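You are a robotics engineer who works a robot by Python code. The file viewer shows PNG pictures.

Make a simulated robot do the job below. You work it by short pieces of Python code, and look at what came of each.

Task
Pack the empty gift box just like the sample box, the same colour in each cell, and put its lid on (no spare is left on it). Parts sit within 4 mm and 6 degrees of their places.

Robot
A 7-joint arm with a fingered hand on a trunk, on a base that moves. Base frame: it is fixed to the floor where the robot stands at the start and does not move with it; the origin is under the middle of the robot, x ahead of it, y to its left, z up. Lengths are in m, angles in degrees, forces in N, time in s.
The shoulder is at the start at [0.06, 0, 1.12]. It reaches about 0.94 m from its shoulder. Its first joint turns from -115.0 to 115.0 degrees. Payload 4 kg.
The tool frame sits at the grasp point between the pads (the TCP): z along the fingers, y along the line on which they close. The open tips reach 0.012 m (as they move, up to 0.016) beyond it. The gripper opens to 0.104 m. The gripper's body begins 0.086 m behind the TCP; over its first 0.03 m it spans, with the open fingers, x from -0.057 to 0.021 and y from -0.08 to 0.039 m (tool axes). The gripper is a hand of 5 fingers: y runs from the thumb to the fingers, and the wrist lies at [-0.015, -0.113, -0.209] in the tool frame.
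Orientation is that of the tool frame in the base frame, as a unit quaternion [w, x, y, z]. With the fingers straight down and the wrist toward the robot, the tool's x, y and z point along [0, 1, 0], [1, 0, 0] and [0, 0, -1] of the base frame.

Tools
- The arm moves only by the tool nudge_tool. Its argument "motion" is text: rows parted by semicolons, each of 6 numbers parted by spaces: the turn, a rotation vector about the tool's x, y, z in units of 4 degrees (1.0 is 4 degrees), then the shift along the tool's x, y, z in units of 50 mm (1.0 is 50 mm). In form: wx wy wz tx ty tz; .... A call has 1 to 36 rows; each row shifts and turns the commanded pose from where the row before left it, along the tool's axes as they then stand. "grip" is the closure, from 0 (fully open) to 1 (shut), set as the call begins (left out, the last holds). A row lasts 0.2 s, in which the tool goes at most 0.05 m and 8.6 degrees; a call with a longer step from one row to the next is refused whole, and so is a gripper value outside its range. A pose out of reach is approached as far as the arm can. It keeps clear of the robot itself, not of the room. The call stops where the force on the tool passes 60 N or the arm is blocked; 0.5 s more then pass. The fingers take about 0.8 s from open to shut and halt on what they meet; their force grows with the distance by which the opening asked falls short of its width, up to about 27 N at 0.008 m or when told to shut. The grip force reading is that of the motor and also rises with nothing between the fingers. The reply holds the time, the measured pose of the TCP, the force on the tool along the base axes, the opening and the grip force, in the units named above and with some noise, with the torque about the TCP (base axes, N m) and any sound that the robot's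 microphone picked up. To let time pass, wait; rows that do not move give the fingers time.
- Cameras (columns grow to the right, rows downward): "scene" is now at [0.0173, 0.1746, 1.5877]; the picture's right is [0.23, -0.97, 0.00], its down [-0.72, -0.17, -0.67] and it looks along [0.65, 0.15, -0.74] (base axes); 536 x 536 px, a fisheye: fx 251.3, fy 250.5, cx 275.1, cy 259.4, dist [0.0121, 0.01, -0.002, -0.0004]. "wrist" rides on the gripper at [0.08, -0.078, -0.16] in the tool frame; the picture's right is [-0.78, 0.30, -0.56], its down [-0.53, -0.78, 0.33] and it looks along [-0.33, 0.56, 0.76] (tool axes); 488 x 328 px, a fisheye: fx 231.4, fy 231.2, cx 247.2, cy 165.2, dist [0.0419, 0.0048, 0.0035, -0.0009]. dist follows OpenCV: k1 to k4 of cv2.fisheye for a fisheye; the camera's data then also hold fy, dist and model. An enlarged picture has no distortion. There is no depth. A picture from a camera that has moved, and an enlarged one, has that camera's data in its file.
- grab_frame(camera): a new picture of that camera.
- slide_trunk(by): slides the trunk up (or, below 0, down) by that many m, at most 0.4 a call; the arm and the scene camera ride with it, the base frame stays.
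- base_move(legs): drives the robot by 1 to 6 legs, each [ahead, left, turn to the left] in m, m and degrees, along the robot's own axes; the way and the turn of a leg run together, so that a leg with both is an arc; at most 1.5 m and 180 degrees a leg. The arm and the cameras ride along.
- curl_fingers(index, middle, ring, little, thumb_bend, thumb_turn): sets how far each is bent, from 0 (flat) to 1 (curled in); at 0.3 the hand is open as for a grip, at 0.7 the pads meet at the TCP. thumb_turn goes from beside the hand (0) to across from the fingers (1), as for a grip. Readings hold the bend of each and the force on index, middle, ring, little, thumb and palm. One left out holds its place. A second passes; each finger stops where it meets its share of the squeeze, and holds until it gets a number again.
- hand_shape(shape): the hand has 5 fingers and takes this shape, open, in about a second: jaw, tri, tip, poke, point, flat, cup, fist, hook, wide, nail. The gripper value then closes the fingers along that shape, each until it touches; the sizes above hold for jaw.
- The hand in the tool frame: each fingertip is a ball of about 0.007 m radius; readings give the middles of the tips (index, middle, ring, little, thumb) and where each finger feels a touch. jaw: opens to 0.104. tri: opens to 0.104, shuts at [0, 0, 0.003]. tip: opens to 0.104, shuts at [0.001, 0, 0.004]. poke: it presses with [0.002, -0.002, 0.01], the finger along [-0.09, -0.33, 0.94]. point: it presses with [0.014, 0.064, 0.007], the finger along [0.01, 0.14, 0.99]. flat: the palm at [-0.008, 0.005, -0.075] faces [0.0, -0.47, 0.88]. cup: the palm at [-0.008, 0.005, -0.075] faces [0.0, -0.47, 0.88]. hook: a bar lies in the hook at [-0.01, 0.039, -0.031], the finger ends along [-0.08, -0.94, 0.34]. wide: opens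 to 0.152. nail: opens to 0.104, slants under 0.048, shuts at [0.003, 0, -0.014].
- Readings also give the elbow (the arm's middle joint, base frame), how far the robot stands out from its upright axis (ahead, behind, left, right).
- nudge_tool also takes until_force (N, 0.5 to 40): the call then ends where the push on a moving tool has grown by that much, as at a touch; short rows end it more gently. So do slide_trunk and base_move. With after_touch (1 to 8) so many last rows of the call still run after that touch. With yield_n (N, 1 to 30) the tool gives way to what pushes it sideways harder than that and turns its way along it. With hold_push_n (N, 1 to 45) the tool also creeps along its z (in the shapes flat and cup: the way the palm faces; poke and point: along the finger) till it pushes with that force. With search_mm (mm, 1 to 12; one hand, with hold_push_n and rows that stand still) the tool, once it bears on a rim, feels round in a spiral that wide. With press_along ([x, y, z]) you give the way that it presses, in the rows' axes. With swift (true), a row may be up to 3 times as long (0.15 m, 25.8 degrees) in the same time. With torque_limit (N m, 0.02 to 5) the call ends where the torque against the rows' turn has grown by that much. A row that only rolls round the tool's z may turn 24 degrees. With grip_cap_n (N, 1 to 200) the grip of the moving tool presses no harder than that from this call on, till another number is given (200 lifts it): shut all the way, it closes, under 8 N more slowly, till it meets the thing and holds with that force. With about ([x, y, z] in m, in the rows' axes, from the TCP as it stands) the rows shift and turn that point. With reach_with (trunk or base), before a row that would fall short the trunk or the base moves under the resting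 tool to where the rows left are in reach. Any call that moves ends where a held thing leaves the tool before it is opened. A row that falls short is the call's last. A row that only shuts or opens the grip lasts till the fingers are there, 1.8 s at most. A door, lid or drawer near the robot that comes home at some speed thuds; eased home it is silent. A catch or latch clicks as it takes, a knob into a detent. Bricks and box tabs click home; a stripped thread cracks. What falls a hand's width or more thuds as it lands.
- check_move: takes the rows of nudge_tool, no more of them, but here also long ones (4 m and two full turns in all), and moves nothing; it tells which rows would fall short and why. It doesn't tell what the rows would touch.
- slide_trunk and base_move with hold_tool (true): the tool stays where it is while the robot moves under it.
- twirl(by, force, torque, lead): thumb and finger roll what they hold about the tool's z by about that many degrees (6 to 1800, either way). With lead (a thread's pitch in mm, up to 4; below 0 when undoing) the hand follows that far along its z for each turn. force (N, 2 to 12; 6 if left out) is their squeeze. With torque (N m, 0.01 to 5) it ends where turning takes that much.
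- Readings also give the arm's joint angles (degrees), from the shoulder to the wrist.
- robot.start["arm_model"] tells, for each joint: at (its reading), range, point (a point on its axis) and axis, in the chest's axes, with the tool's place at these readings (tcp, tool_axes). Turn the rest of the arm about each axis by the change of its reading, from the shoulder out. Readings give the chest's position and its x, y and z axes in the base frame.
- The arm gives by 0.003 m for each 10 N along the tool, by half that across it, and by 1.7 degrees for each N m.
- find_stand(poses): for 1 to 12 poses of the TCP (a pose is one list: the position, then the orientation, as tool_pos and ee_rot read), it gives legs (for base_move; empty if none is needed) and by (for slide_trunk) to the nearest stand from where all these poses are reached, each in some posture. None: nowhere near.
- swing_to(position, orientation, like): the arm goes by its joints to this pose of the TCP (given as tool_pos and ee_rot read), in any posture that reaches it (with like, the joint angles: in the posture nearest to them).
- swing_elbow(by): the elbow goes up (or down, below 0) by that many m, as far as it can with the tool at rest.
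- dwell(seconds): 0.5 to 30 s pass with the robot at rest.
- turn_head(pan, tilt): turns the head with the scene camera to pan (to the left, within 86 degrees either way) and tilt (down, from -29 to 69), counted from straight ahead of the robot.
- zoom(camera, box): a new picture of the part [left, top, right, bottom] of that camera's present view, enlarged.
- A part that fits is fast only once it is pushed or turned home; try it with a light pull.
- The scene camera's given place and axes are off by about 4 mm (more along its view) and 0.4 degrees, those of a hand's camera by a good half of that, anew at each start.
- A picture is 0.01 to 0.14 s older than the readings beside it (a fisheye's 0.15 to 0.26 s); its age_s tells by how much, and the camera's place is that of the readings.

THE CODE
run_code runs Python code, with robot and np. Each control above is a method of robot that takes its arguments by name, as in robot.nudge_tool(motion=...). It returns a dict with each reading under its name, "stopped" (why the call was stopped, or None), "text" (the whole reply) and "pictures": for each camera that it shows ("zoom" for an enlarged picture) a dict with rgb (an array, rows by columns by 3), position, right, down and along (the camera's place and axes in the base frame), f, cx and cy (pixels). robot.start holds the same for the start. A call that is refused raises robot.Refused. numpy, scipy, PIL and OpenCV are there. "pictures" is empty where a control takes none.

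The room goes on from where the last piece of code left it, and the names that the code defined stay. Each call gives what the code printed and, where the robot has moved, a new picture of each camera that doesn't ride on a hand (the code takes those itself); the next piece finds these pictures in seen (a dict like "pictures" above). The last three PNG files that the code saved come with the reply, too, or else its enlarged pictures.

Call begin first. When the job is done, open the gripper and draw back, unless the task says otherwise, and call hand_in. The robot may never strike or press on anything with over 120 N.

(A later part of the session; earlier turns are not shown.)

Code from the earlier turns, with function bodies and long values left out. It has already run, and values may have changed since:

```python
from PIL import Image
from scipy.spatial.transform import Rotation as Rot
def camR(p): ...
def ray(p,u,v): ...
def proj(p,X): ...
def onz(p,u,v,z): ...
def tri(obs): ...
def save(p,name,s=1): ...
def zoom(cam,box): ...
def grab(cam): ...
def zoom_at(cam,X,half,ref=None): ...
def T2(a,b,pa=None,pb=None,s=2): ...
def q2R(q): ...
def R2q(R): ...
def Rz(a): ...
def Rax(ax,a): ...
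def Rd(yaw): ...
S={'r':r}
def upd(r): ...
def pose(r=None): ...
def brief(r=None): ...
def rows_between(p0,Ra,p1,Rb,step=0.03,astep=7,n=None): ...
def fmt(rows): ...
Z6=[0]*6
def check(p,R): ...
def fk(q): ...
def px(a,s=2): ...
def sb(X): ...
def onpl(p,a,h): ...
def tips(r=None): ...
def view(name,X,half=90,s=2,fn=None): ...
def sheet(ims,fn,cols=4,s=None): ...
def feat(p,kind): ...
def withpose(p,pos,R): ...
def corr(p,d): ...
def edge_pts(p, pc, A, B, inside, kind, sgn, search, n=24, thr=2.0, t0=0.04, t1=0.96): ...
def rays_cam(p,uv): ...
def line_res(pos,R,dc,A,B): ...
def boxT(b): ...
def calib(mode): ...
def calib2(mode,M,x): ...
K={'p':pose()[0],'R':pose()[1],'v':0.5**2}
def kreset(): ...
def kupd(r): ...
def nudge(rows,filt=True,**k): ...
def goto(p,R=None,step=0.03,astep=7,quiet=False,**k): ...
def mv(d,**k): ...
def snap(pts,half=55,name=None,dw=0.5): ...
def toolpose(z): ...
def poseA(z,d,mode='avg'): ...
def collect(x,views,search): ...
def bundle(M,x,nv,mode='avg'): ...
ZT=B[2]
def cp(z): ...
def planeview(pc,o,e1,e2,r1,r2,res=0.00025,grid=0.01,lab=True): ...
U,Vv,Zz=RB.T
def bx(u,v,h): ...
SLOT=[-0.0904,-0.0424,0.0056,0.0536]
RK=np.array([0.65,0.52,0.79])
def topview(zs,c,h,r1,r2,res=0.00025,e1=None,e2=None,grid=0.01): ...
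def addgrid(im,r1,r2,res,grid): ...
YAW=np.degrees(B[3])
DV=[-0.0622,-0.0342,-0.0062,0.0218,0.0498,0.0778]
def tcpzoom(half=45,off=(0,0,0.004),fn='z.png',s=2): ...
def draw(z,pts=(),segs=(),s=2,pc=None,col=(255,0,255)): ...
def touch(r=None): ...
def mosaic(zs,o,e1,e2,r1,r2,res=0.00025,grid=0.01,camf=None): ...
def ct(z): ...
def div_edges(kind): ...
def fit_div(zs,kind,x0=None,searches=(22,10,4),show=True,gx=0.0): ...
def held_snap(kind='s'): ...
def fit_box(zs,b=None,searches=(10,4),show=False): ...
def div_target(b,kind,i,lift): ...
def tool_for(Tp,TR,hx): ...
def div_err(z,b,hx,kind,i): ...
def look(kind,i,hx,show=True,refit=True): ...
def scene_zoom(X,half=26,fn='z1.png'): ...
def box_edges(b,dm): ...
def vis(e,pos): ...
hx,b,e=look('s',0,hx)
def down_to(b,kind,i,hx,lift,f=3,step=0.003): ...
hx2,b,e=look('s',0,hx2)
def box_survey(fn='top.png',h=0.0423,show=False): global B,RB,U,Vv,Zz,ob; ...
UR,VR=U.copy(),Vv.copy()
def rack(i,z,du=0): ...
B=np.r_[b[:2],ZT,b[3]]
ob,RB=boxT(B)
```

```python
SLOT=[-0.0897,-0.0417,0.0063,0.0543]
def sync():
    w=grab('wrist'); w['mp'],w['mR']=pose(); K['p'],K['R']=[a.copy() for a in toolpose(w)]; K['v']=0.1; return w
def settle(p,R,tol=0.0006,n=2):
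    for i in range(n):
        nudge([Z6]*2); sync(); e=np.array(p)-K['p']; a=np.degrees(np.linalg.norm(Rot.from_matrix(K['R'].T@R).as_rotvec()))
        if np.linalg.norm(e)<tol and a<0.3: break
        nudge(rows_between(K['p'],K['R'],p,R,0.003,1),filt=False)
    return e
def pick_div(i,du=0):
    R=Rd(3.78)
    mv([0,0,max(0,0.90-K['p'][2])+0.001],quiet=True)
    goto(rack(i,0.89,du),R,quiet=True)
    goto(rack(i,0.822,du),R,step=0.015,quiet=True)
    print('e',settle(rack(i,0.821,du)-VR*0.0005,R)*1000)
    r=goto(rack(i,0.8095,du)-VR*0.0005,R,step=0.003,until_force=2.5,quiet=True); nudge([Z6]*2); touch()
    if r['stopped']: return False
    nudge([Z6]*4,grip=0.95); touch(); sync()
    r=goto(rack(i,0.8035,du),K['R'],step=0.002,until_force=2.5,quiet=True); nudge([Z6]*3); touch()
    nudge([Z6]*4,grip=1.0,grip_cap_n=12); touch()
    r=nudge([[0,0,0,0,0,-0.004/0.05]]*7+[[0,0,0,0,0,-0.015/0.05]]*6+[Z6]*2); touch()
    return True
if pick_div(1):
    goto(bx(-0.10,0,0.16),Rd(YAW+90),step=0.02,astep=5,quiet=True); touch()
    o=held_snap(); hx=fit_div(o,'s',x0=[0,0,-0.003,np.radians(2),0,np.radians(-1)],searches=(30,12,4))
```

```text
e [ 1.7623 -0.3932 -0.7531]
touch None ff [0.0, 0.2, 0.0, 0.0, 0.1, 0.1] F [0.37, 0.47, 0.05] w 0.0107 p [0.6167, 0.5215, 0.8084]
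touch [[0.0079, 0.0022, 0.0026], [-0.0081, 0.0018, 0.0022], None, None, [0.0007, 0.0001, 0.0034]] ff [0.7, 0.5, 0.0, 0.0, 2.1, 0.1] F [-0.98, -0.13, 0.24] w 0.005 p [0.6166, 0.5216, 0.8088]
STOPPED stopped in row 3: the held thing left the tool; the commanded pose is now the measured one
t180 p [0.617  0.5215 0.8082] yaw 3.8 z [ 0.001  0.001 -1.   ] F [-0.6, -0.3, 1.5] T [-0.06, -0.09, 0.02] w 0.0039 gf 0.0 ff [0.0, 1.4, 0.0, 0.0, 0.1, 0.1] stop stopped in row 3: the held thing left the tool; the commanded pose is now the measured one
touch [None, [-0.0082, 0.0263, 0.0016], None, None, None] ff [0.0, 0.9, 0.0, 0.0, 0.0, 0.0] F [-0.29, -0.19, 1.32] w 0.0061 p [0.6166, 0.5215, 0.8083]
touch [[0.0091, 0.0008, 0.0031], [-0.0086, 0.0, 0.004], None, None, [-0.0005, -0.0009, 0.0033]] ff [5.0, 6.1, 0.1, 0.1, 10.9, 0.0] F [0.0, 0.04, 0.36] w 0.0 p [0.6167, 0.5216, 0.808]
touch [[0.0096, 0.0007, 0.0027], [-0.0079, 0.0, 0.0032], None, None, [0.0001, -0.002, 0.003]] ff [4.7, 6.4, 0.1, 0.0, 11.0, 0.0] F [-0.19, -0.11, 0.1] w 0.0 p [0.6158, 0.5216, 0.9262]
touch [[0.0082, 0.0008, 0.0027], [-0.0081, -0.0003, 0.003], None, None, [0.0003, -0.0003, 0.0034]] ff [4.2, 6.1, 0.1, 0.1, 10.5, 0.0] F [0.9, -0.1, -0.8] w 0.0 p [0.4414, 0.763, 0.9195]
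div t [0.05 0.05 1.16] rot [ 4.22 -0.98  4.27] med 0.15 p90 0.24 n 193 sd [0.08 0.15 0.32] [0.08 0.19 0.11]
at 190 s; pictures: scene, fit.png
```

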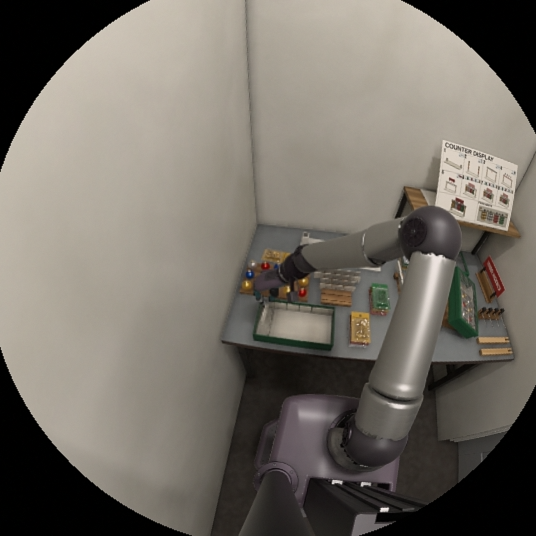

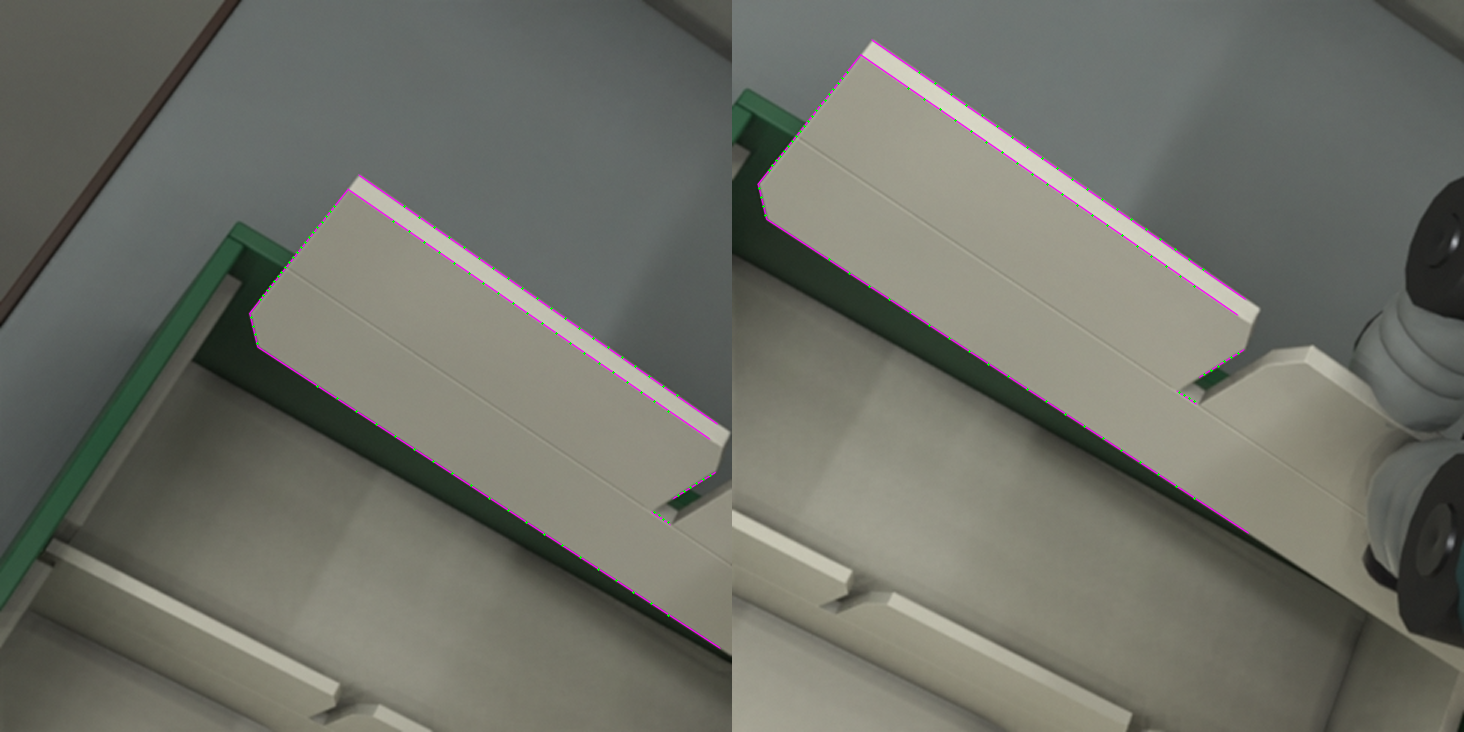

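```python
def approach(kind,i,hx,lift=0.060):
    p,R=tool_for(*div_target(B,kind,i,lift+0.02),hx); goto(p,R,step=0.008,astep=1.5,quiet=True)
    p,R=tool_for(*div_target(B,kind,i,lift),hx); goto(p,R,step=0.005,astep=1.5,quiet=True); touch()
    return look(kind,i,hx)
hx,b,e=approach('s',1,hx)
```

```text
touch [[0.0076, 0.0015, 0.0029], [-0.0072, 0.0008, 0.0023], None, None, [0.0006, -0.001, 0.0028]] ff [4.5, 6.6, 0.1, 0.0, 11.1, 0.0] F [0.2, -0.1, -0.9] w 0.0 p [0.4451, 0.7051, 0.8658]
div t [0.24 0.2  1.29] rot [ 3.65 -2.81  5.68] med 0.17 p90 0.33 n 193 sd [0.09 0.16 0.33] [0.09 0.2  0.12]
box d [-0.34  0.14 -0.  ] yaw 3.44 med 0.04 n 75 ['ol1', 'os-1']
bottom ends err mm (along,across,down) [ -1.8   3.4 -58.6] [ -1.7  -0.2 -63.2] rot [-0.58 -1.83  1.41]
at 194 s; pictures: scene, fit.png
```

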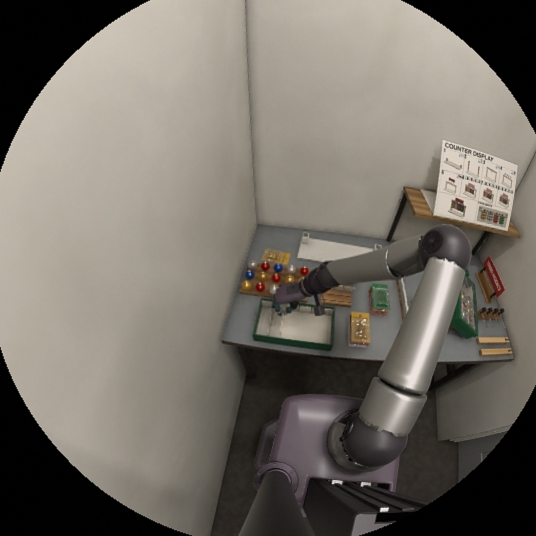

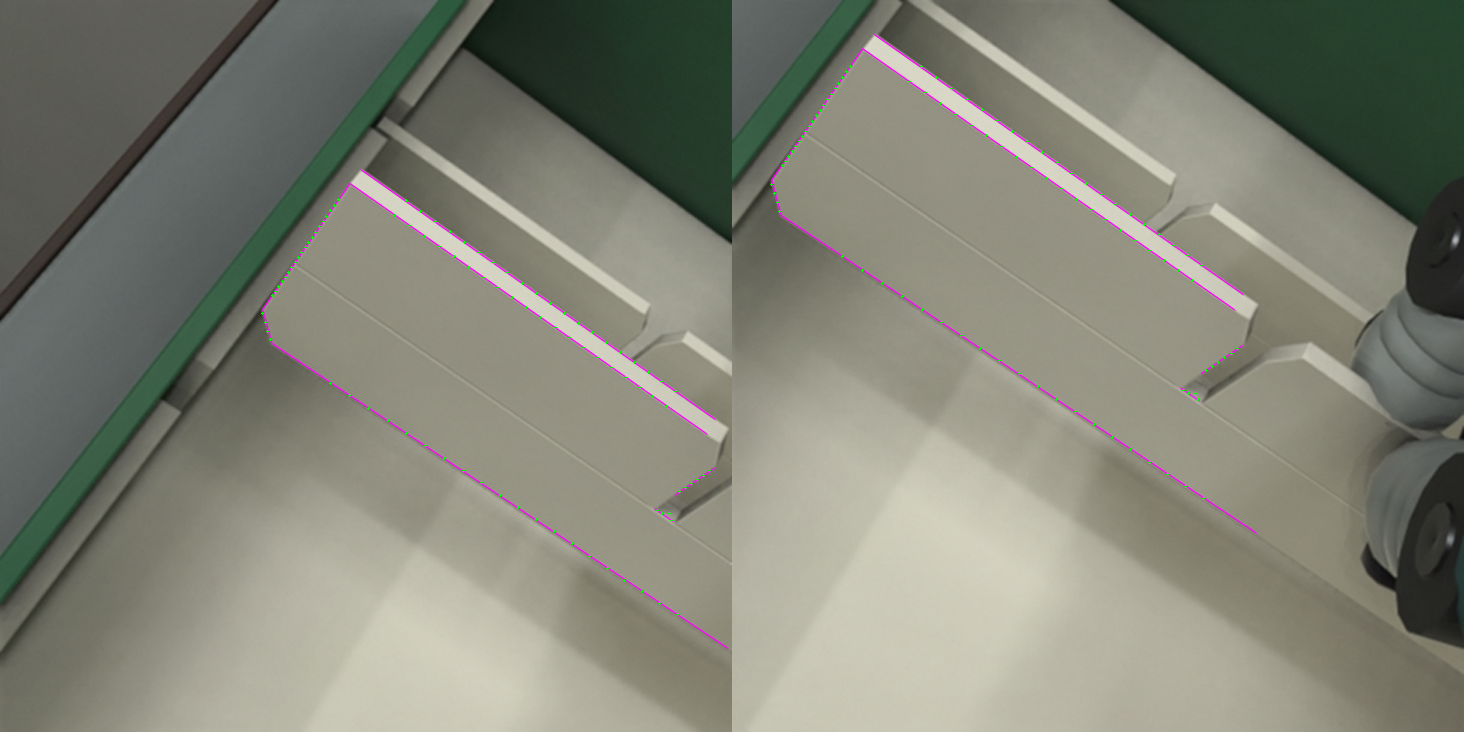

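```python
p,R=tool_for(*div_target(b,'s',1,0.057),hx); r1=rows_between(K['p'],K['R'],p,R,0.005,2)
p2,R2=tool_for(*div_target(b,'s',1,0.044),hx); r2=rows_between(p,R,p2,R2,0.005,2)
nudge(r1+r2,until_force=3); touch()
o=snap([K['p']+K['R']@np.array([x,0,0.02]) for x in (0.055,0.03)],42,dw=0)
hx=fit_div(o,'s',x0=hx,searches=(14,4)); e=div_err(o[0],b,hx,'s',1)
K['p'],K['R']=[a.copy() for a in toolpose(o[0])]
if max(abs(e[0][1]),abs(e[1][1]))<0.0045 and abs(e[0][0])<0.003:
    p,R=tool_for(*div_target(b,'s',1,0.041),hx); r1=rows_between(K['p'],K['R'],p,R,0.003,2)
    p2,R2=tool_for(*div_target(b,'s',1,0.024),hx); r2=rows_between(p,R,p2,R2,0.003,2)
    r=nudge(r1+r2,until_force=3); print(r['stopped']); touch()
    hx2,b,e=look('s',1,hx); zs=scene_zoom(bx(SLOT[1],0,0.06),30)
```

```text
touch [[0.0077, 0.0012, 0.003], [-0.0058, -0.0001, 0.003], None, None, [-0.0008, -0.002, 0.0031]] ff [4.5, 6.6, 0.0, 0.0, 11.0, 0.0] F [0.1, 0.4, -0.8] w 0.0 p [0.4456, 0.705, 0.8473]
div t [0.26 0.39 1.74] rot [ 3.83 -2.76  5.76] med 0.2 p90 0.35 n 193 sd [0.09 0.17 0.35] [0.09 0.2  0.12]
bottom ends err mm (along,across,down) [ -0.5   0.1 -42.7] [ -0.5  -0.  -42.1] rot [-0.04  0.27  0.07]
None
touch [[0.0081, 0.0005, 0.0029], [-0.0078, 0.0006, 0.0028], None, None, [-0.0006, -0.0008, 0.0031]] ff [5.6, 5.3, 0.1, 0.0, 10.6, 0.0] F [-0.4, 1.7, -1.2] w 0.0004 p [0.4439, 0.7021, 0.8311]
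div t [-0.09  0.56  2.01] rot [ 2.34 -1.27  5.61] med 0.13 p90 0.31 n 187 sd [0.09 0.16 0.33] [0.08 0.24 0.15]
box d [-0.31 -1.72  0.42] yaw 3.44 med 0.08 n 123 ['ol-1', 'ol1', 'os-1']
bottom ends err mm (along,across,down) [  0.6   0.6 -26.2] [  0.6   0.7 -23.1] rot [-0.96  1.24 -0.01]
at 198 s; pictures: scene, fit.png, z1.png
```

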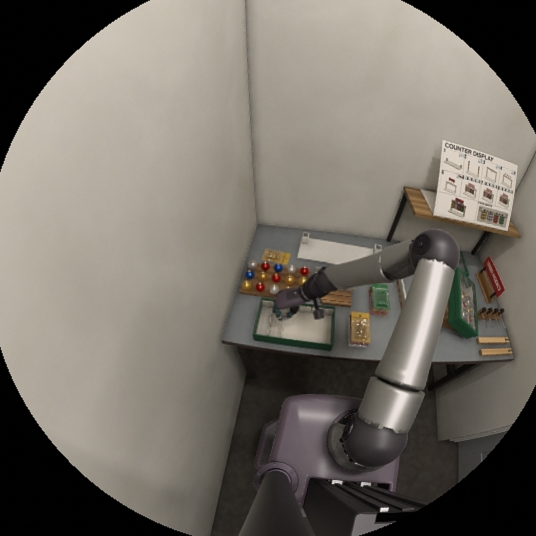

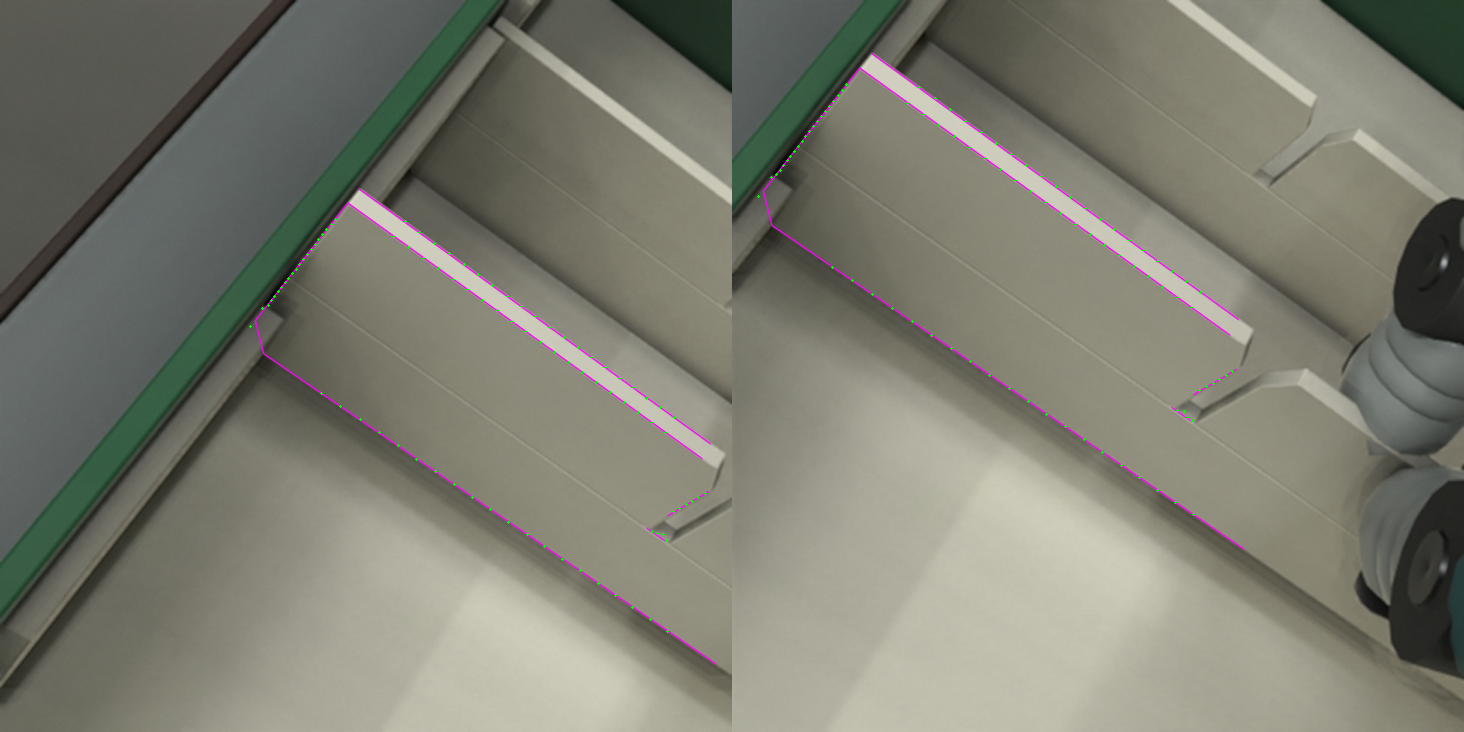

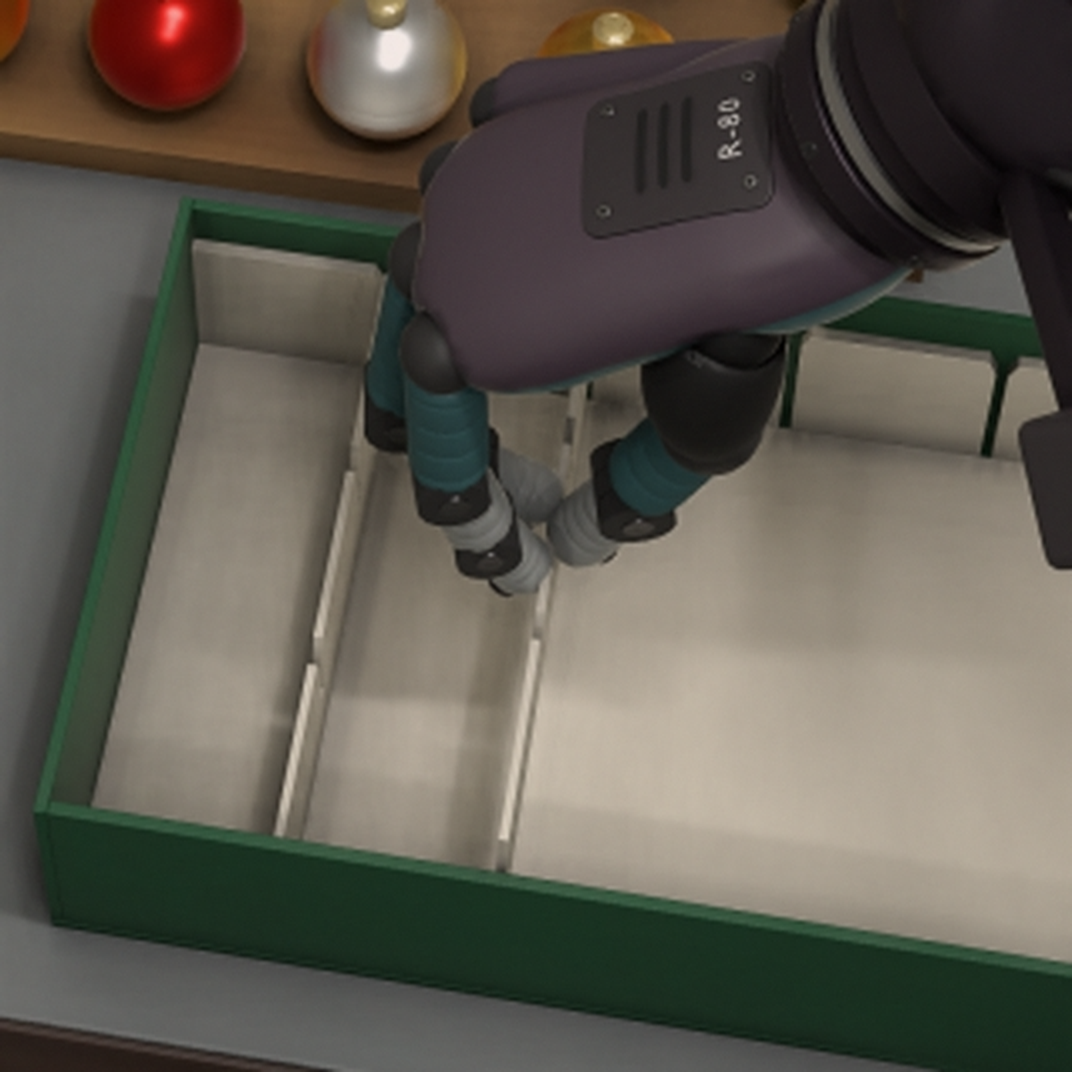

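```python
def finish_div(d,f=3):
    r=mv([0,0,-d],step=0.003,until_force=f,quiet=True); nudge([Z6]*3); touch()
    return r
finish_div(0.027)
if S['r']['tool_pos'][2]<0.810:
    nudge([Z6]*4,grip=0.90); touch()
    mv([0,0,0.03],step=0.006,quiet=True); touch()
    goto(bx(-0.02,0.04,0.15),Rd(YAW+70),quiet=True)
    o=box_survey()
```

```text
touch [[0.0087, 0.001, 0.0033], [-0.0092, -0.0006, 0.0033], None, None, [-0.0004, -0.0017, 0.003]] ff [5.5, 5.1, 0.0, 0.0, 10.6, 0.0] F [-0.48, 0.07, 3.24] w 0.0001 p [0.4442, 0.7026, 0.8041]
touch None ff [0.1, 0.1, 0.0, 0.1, 0.0, 0.1] F [-0.03, 0.11, 0.61] w 0.0105 p [0.4446, 0.7033, 0.803]
touch None ff [0.0, 0.0, 0.1, 0.0, 0.0, 0.0] F [-1.3, 0.8, 0.0] w 0.0105 p [0.4429, 0.7035, 0.834]
box d [-0.29 -1.48 -0.02] yaw 3.63 med 0.09 n 200 ['ol-1', 'ol1', 'os-1']
at 207 s; pictures: scene, top.png
```

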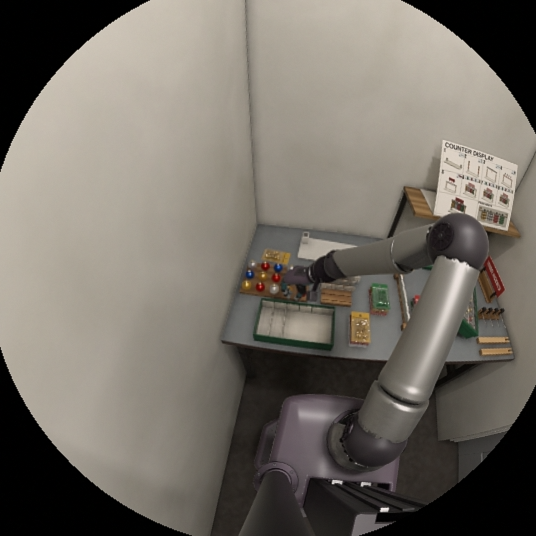

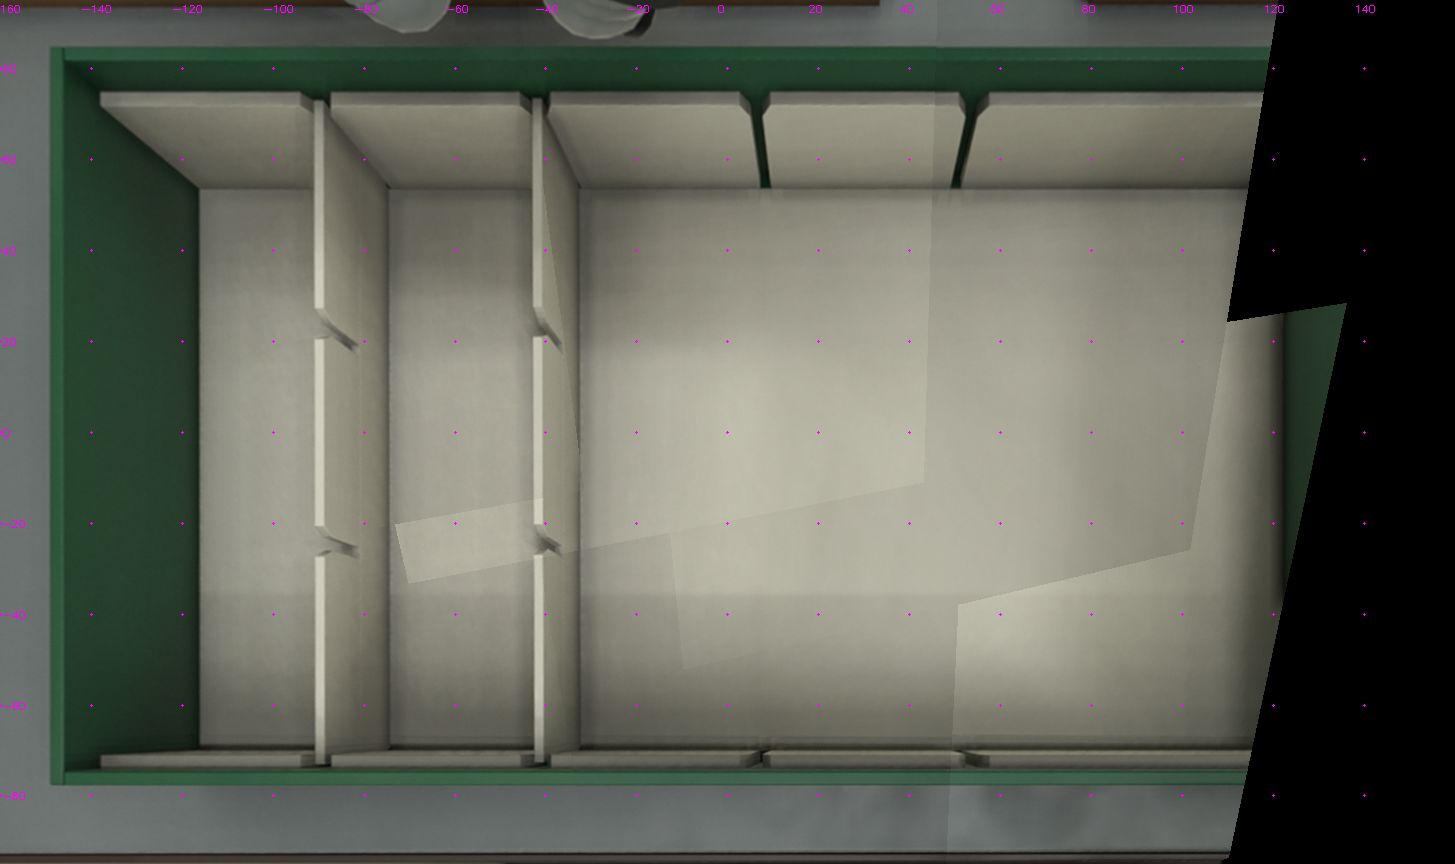

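```python
def pick_div(i,du=0,tilt=7,off=0.002,zt=0.8015):
    R=Rax(UR,tilt)@Rd(3.78)
    if (R[:,2]@VR)<0: R=Rax(UR,-tilt)@Rd(3.78)
    mv([0,0,max(0,0.90-K['p'][2])+0.001],quiet=True)
    goto(rack(i,0.89,du),R,quiet=True)
    goto(rack(i,0.822,du)-VR*off,R,step=0.015,quiet=True)
    print('e',settle(rack(i,0.821,du)-VR*off,R)*1000)
    r=goto(rack(i,zt,du)-VR*off,R,step=0.002,until_force=2.5,quiet=True); nudge([Z6]*3); touch(); sync()
    print('rel',(K['p']-rack(i,0.806,du))@np.c_[UR,VR,[0,0,1]]*1000)
    return R
def close_lift(i,du=0):
    d=K['R'].T@(VR*((rack(i,0.8,du)-K['p'])@VR))
    nudge([[0,0,0,*(d/0.05)]]+[Z6]*4,grip=1.0,grip_cap_n=12); touch()
    mv([0,0,0.028],step=0.004,quiet=True); touch()
    mv([0,0,0.09],step=0.015,quiet=True); touch()
pick_div(2); z=tcpzoom(50,fn='z0.png')
```

```text
e [ 0.5566 -0.4378 -0.0468]
STOPPED stopped in row 10: the force on the tool changed by as much as was asked; the commanded pose now lies on the row's line, as far along as the tool got
t217 p [0.641  0.5228 0.8035] yaw 4.0 z [ 0.122  0.011 -0.992] F [-0.6, 0.7, 0.7] T [0.01, -0.02, 0.02] w 0.0105 gf 0.1 ff [0.0, 0.7, 0.0, 0.1, 0.0, 0.0] stop stopped in row 10: the force on the tool changed by as much as was asked; the commanded pose now lies on the row's line, as far along as the tool got
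touch [None, [-0.0085, 0.0311, 0.0012], None, None, None] ff [0.0, 1.9, 0.1, 0.1, 0.0, 0.0] F [-0.59, 0.13, 1.12] w 0.0104 p [0.6405, 0.5228, 0.8034]
rel [-0.662  -2.2958 -2.7132]
at 219 s; pictures: scene, z0.png
```

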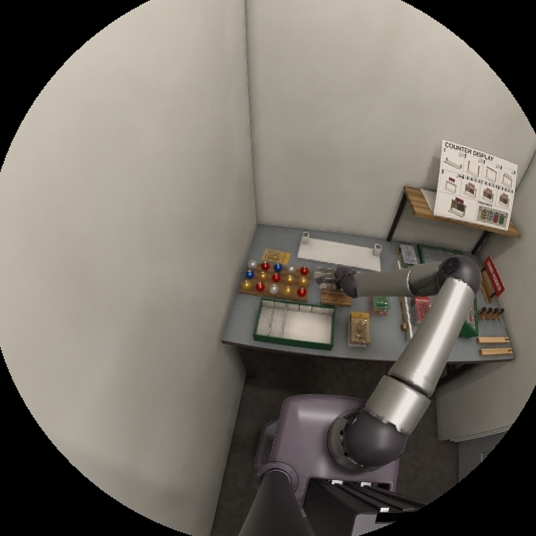

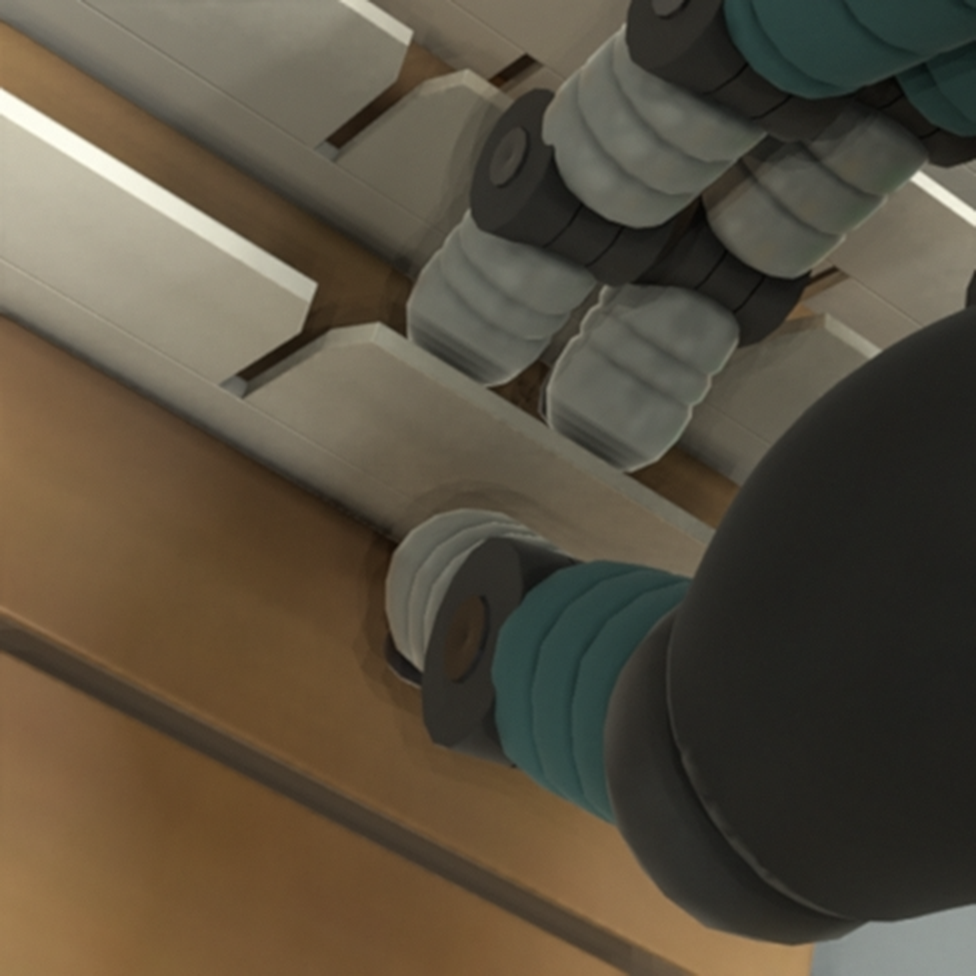

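```python
def close_lift(i,du=0,k=0.5):
    d=K['R'].T@(VR*((rack(i,0.8,du)-K['p'])@VR))*k
    nudge([[0,0,0,*(d/0.05)]]+[Z6]*4,grip=1.0,grip_cap_n=12); touch()
    mv([0,0,0.028],step=0.004,quiet=True); touch()
    mv([0,0,0.09],step=0.015,quiet=True); touch()
close_lift(2)
goto(bx(-0.10,0,0.16),Rd(YAW+90),step=0.02,astep=5,quiet=True); touch()
o=held_snap(); hx=fit_div(o,'s',x0=[0,0,-0.003,np.radians(3),0,np.radians(0)],searches=(34,12,4))
```

```text
touch [[0.0077, 0.0011, 0.003], [-0.0088, 0.0006, 0.0027], None, None, [0.0002, -0.001, 0.003]] ff [4.5, 5.6, 0.0, 0.0, 10.2, 0.0] F [-0.07, 0.13, 0.17] w 0.0017 p [0.6434, 0.5239, 0.8036]
touch [[0.0079, 0.0016, 0.0032], [-0.0097, 0.0011, 0.003], None, None, [-0.0013, -0.0005, 0.0031]] ff [4.5, 5.0, 0.1, 0.0, 9.6, 0.0] F [-0.2, -0.3, 0.7] w 0.0004 p [0.6419, 0.5254, 0.8308]
touch [[0.0078, 0.0008, 0.0032], [-0.009, 0.0002, 0.0029], None, None, [-0.001, -0.0009, 0.0031]] ff [4.6, 5.0, 0.0, 0.0, 9.5, 0.0] F [0.8, -0.5, 0.8] w 0.0004 p [0.6416, 0.5237, 0.9203]
touch [[0.008, 0.0016, 0.0033], [-0.0092, 0.0014, 0.0028], None, None, [-0.0012, -0.0004, 0.0028]] ff [4.4, 4.9, 0.1, 0.1, 9.4, 0.1] F [0.5, 0.5, 0.3] w 0.0004 p [0.4405, 0.7648, 0.9181]
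div t [-0.33  1.26 -5.32] rot [ 6.28 -1.26  0.82] med 0.17 p90 0.27 n 189 sd [0.07 0.16 0.34] [0.09 0.19 0.12]
at 229 s; pictures: scene, fit.png
```

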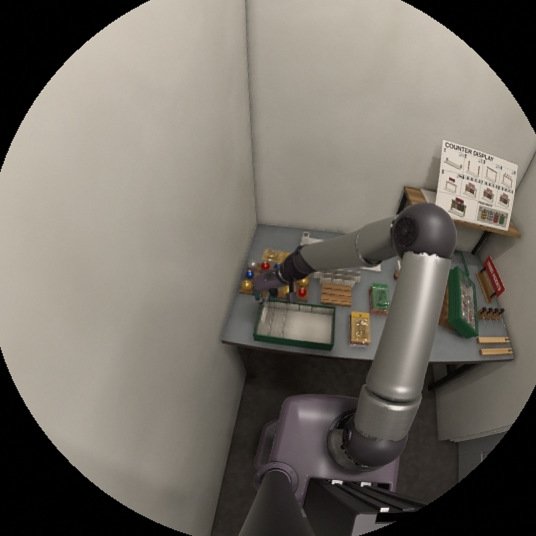

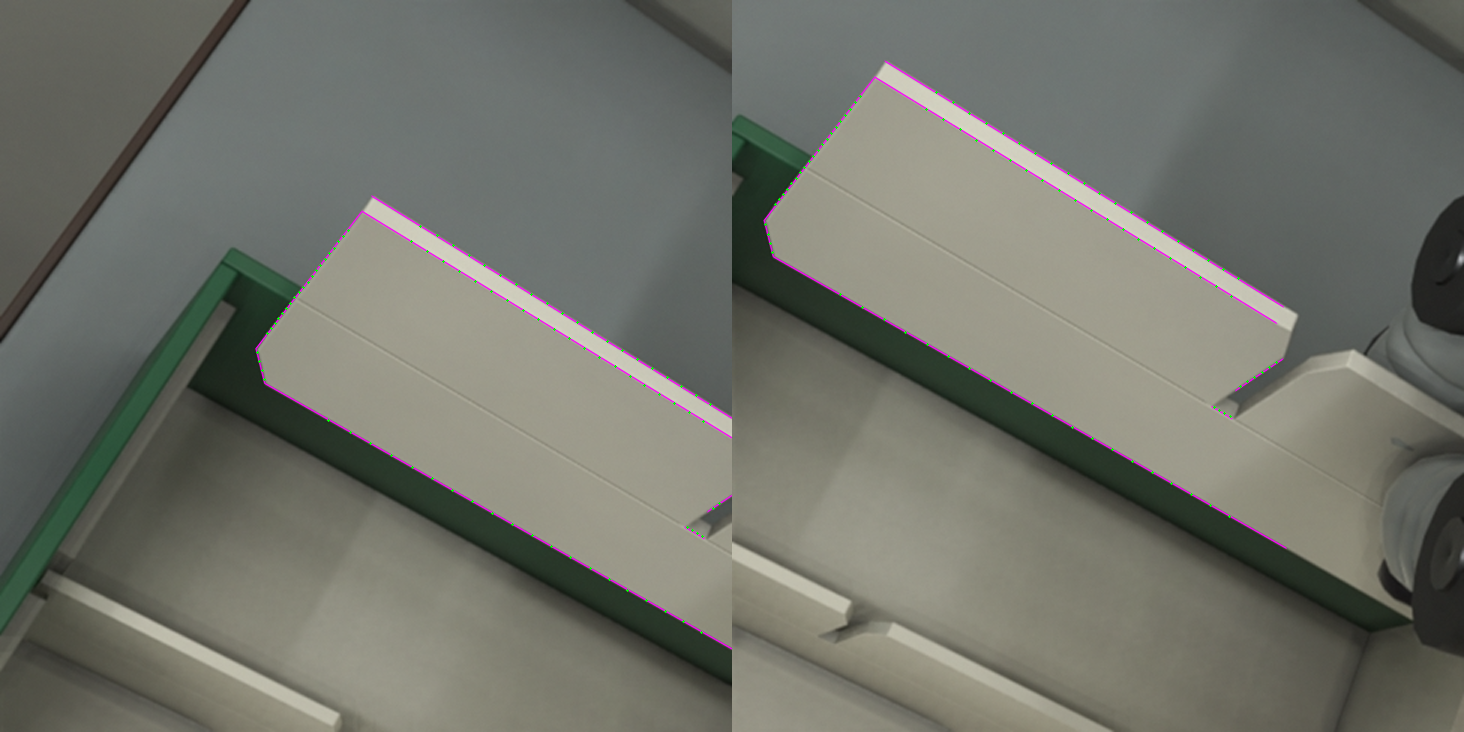

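```python
def insert_half(kind,i,hx):
    hx,b,e=approach(kind,i,hx)
    p,R=tool_for(*div_target(b,kind,i,0.057),hx); r1=rows_between(K['p'],K['R'],p,R,0.003,1)
    p2,R2=tool_for(*div_target(b,kind,i,0.044),hx); r2=rows_between(p,R,p2,R2,0.003,1)
    r=nudge(r1+r2,until_force=3); touch()
    if r['stopped']: print(r['stopped']); return hx,b,False
    hx,b,e=look(kind,i,hx)
    if max(abs(e[0][1]),abs(e[1][1]))<0.0025 and abs(e[0][0])<0.0025:
        p,R=tool_for(*div_target(b,kind,i,0.041),hx); r1=rows_between(K['p'],K['R'],p,R,0.003,1)
        p2,R2=tool_for(*div_target(b,kind,i,0.024),hx); r2=rows_between(p,R,p2,R2,0.003,1)
        r=nudge(r1+r2,until_force=3); print(r['stopped']); touch()
        hx,b,e=look(kind,i,hx); return hx,b,not r['stopped']
    return hx,b,False
hx,b,ok=insert_half('s',2,hx); print(ok); zs=scene_zoom(bx(SLOT[2],0,0.06),30)
```

```text
touch [[0.0078, 0.0013, 0.0025], [-0.0087, 0.001, 0.0029], None, None, [-0.0004, -0.0019, 0.0032]] ff [4.5, 5.0, 0.0, 0.0, 9.5, 0.0] F [-0.3, -0.5, -0.5] w 0.0001 p [0.4485, 0.6539, 0.8585]
div t [-0.47  1.02 -5.47] rot [ 5.6  -0.35 -0.56] med 0.15 p90 0.31 n 189 sd [0.06 0.16 0.34] [0.09 0.18 0.11]
box d [ 0.53  1.07 -0.83] yaw 3.67 med 0.08 n 187 ['il-1', 'ol1', 'os-1']
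bottom ends err mm (along,across,down) [ -0.7  -2.7 -61.7] [ -0.7   0.6 -60.3] rot [-0.63  0.53 -1.31]
touch [[0.008, 0.0012, 0.0025], [-0.01, 0.0015, 0.0029], None, None, [-0.0012, -0.0018, 0.003]] ff [4.6, 4.9, 0.1, 0.0, 9.5, 0.1] F [0.2, -0.5, 0.3] w 0.0001 p [0.4466, 0.6543, 0.841]
div t [-0.48  1.19 -5.17] rot [ 5.77 -0.65 -0.41] med 0.2 p90 0.39 n 187 sd [0.07 0.15 0.32] [0.09 0.22 0.13]
box d [-0.11  0.34 -0.99] yaw 3.72 med 0.07 n 177 ['il-1', 'ol1', 'os-1']
bottom ends err mm (along,across,down) [  0.2  -0.9 -43.8] [  0.2  -0.5 -43.3] rot [ 0.1   0.21 -0.16]
None
touch [[0.0076, 0.0008, 0.0021], [-0.0096, 0.0013, 0.0026], None, None, [-0.001, -0.001, 0.0031]] ff [5.1, 4.8, 0.0, 0.0, 10.0, 0.1] F [0.2, -0.4, -0.3] w 0.0001 p [0.4472, 0.6556, 0.8237]
div t [-0.91  1.46 -4.09] rot [ 6.73 -0.9  -0.27] med 0.17 p90 0.35 n 185 sd [0.07 0.15 0.33] [0.09 0.26 0.16]
box d [ 0.39  1.07 -0.1 ] yaw 3.79 med 0.18 n 189 ['fs-1', 'il-1', 'ol1', 'os-1']
bottom ends err mm (along,across,down) [ -0.2   0.  -23.4] [ -0.2  -0.2 -24.3] rot [ 0.97 -0.37  0.1 ]
True
at 240 s; pictures: scene, fit.png, z1.png
```

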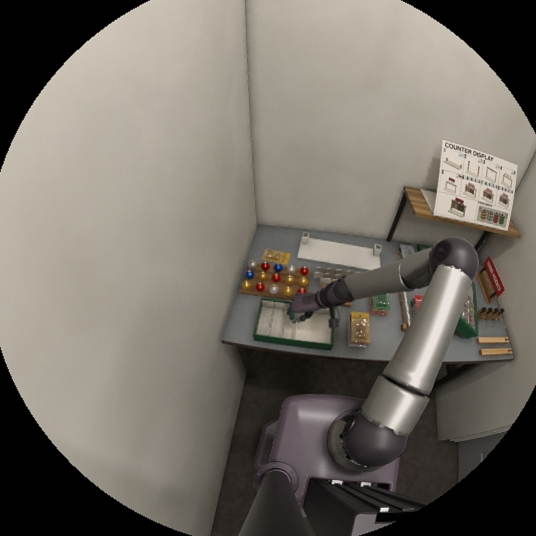

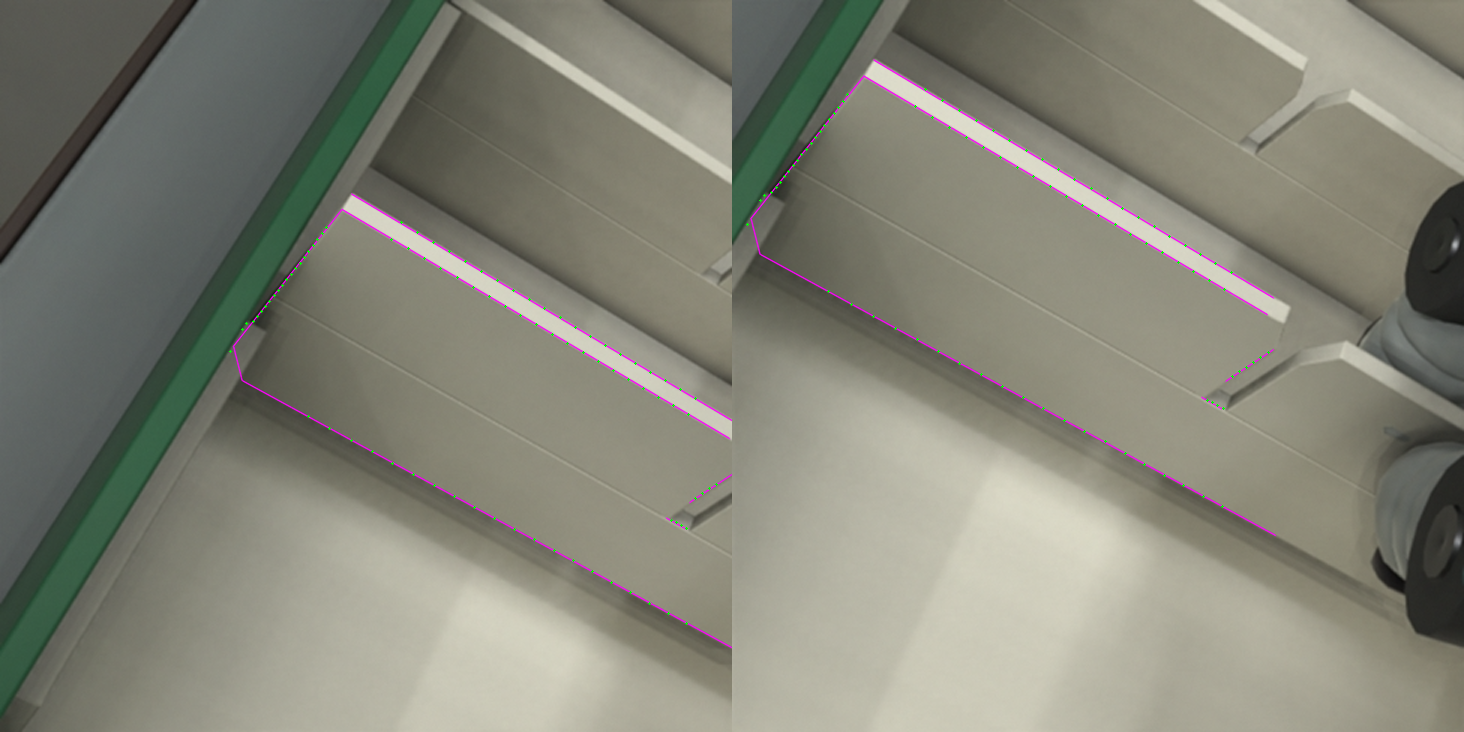

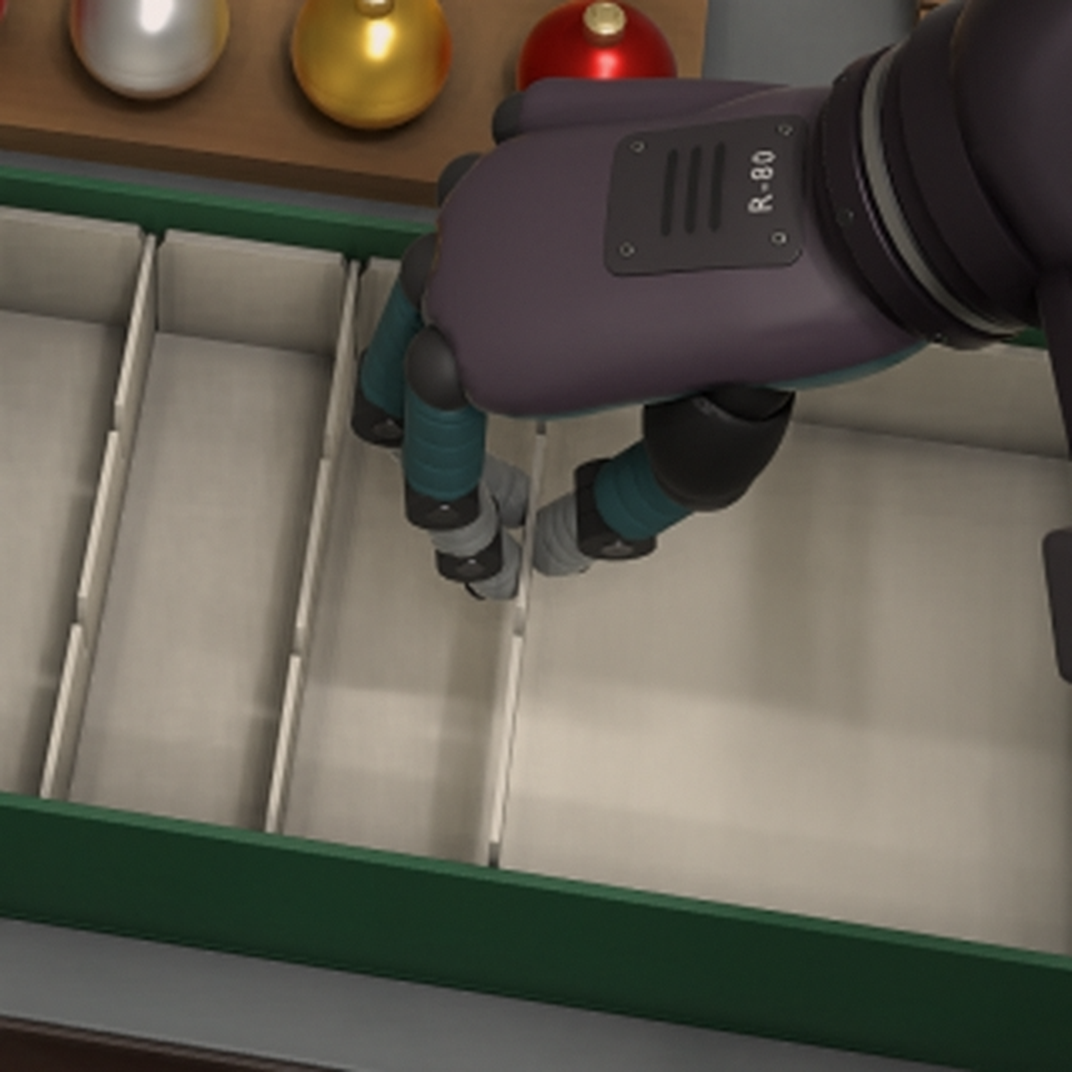

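```python
finish_div(0.0255)
if S['r']['tool_pos'][2]<0.803:
    nudge([Z6]*4,grip=0.90); touch()
    mv([0,0,0.03],step=0.006,quiet=True); touch()
    goto(bx(-0.0,0.04,0.15),Rd(YAW+70),quiet=True)
    o=box_survey()
    pick_div(3,zt=0.8035); z=tcpzoom(50,fn='z0.png')
```

```text
touch [[0.0078, 0.001, 0.0024], [-0.0084, 0.0016, 0.0024], None, None, [-0.0014, -0.0007, 0.0028]] ff [5.2, 5.0, 0.0, 0.0, 10.2, 0.0] F [0.41, -0.08, 1.91] w 0.0001 p [0.4472, 0.6546, 0.7981]
touch None ff [0.0, 0.0, 0.1, 0.1, 0.0, 0.0] F [0.31, -0.08, 0.17] w 0.0122 p [0.4476, 0.6559, 0.7985]
touch None ff [0.0, 0.0, 0.0, 0.0, 0.1, 0.1] F [0.6, -0.9, -0.1] w 0.0123 p [0.4479, 0.6535, 0.8266]
box d [ 0.26 -0.4   1.04] yaw 3.76 med 0.07 n 221 ['ol-1', 'ol1', 'os-1', 'os1']
e [ 0.1375 -0.661  -0.7753]
touch [None, [-0.0097, 0.0284, 0.0025], None, None, None] ff [0.1, 1.3, 0.0, 0.0, 0.0, 0.0] F [-0.29, 0.2, 1.48] w 0.0097 p [0.6698, 0.5248, 0.805]
rel [-0.0938 -1.595  -1.9583]
at 260 s; pictures: scene, top.png, z0.png
```

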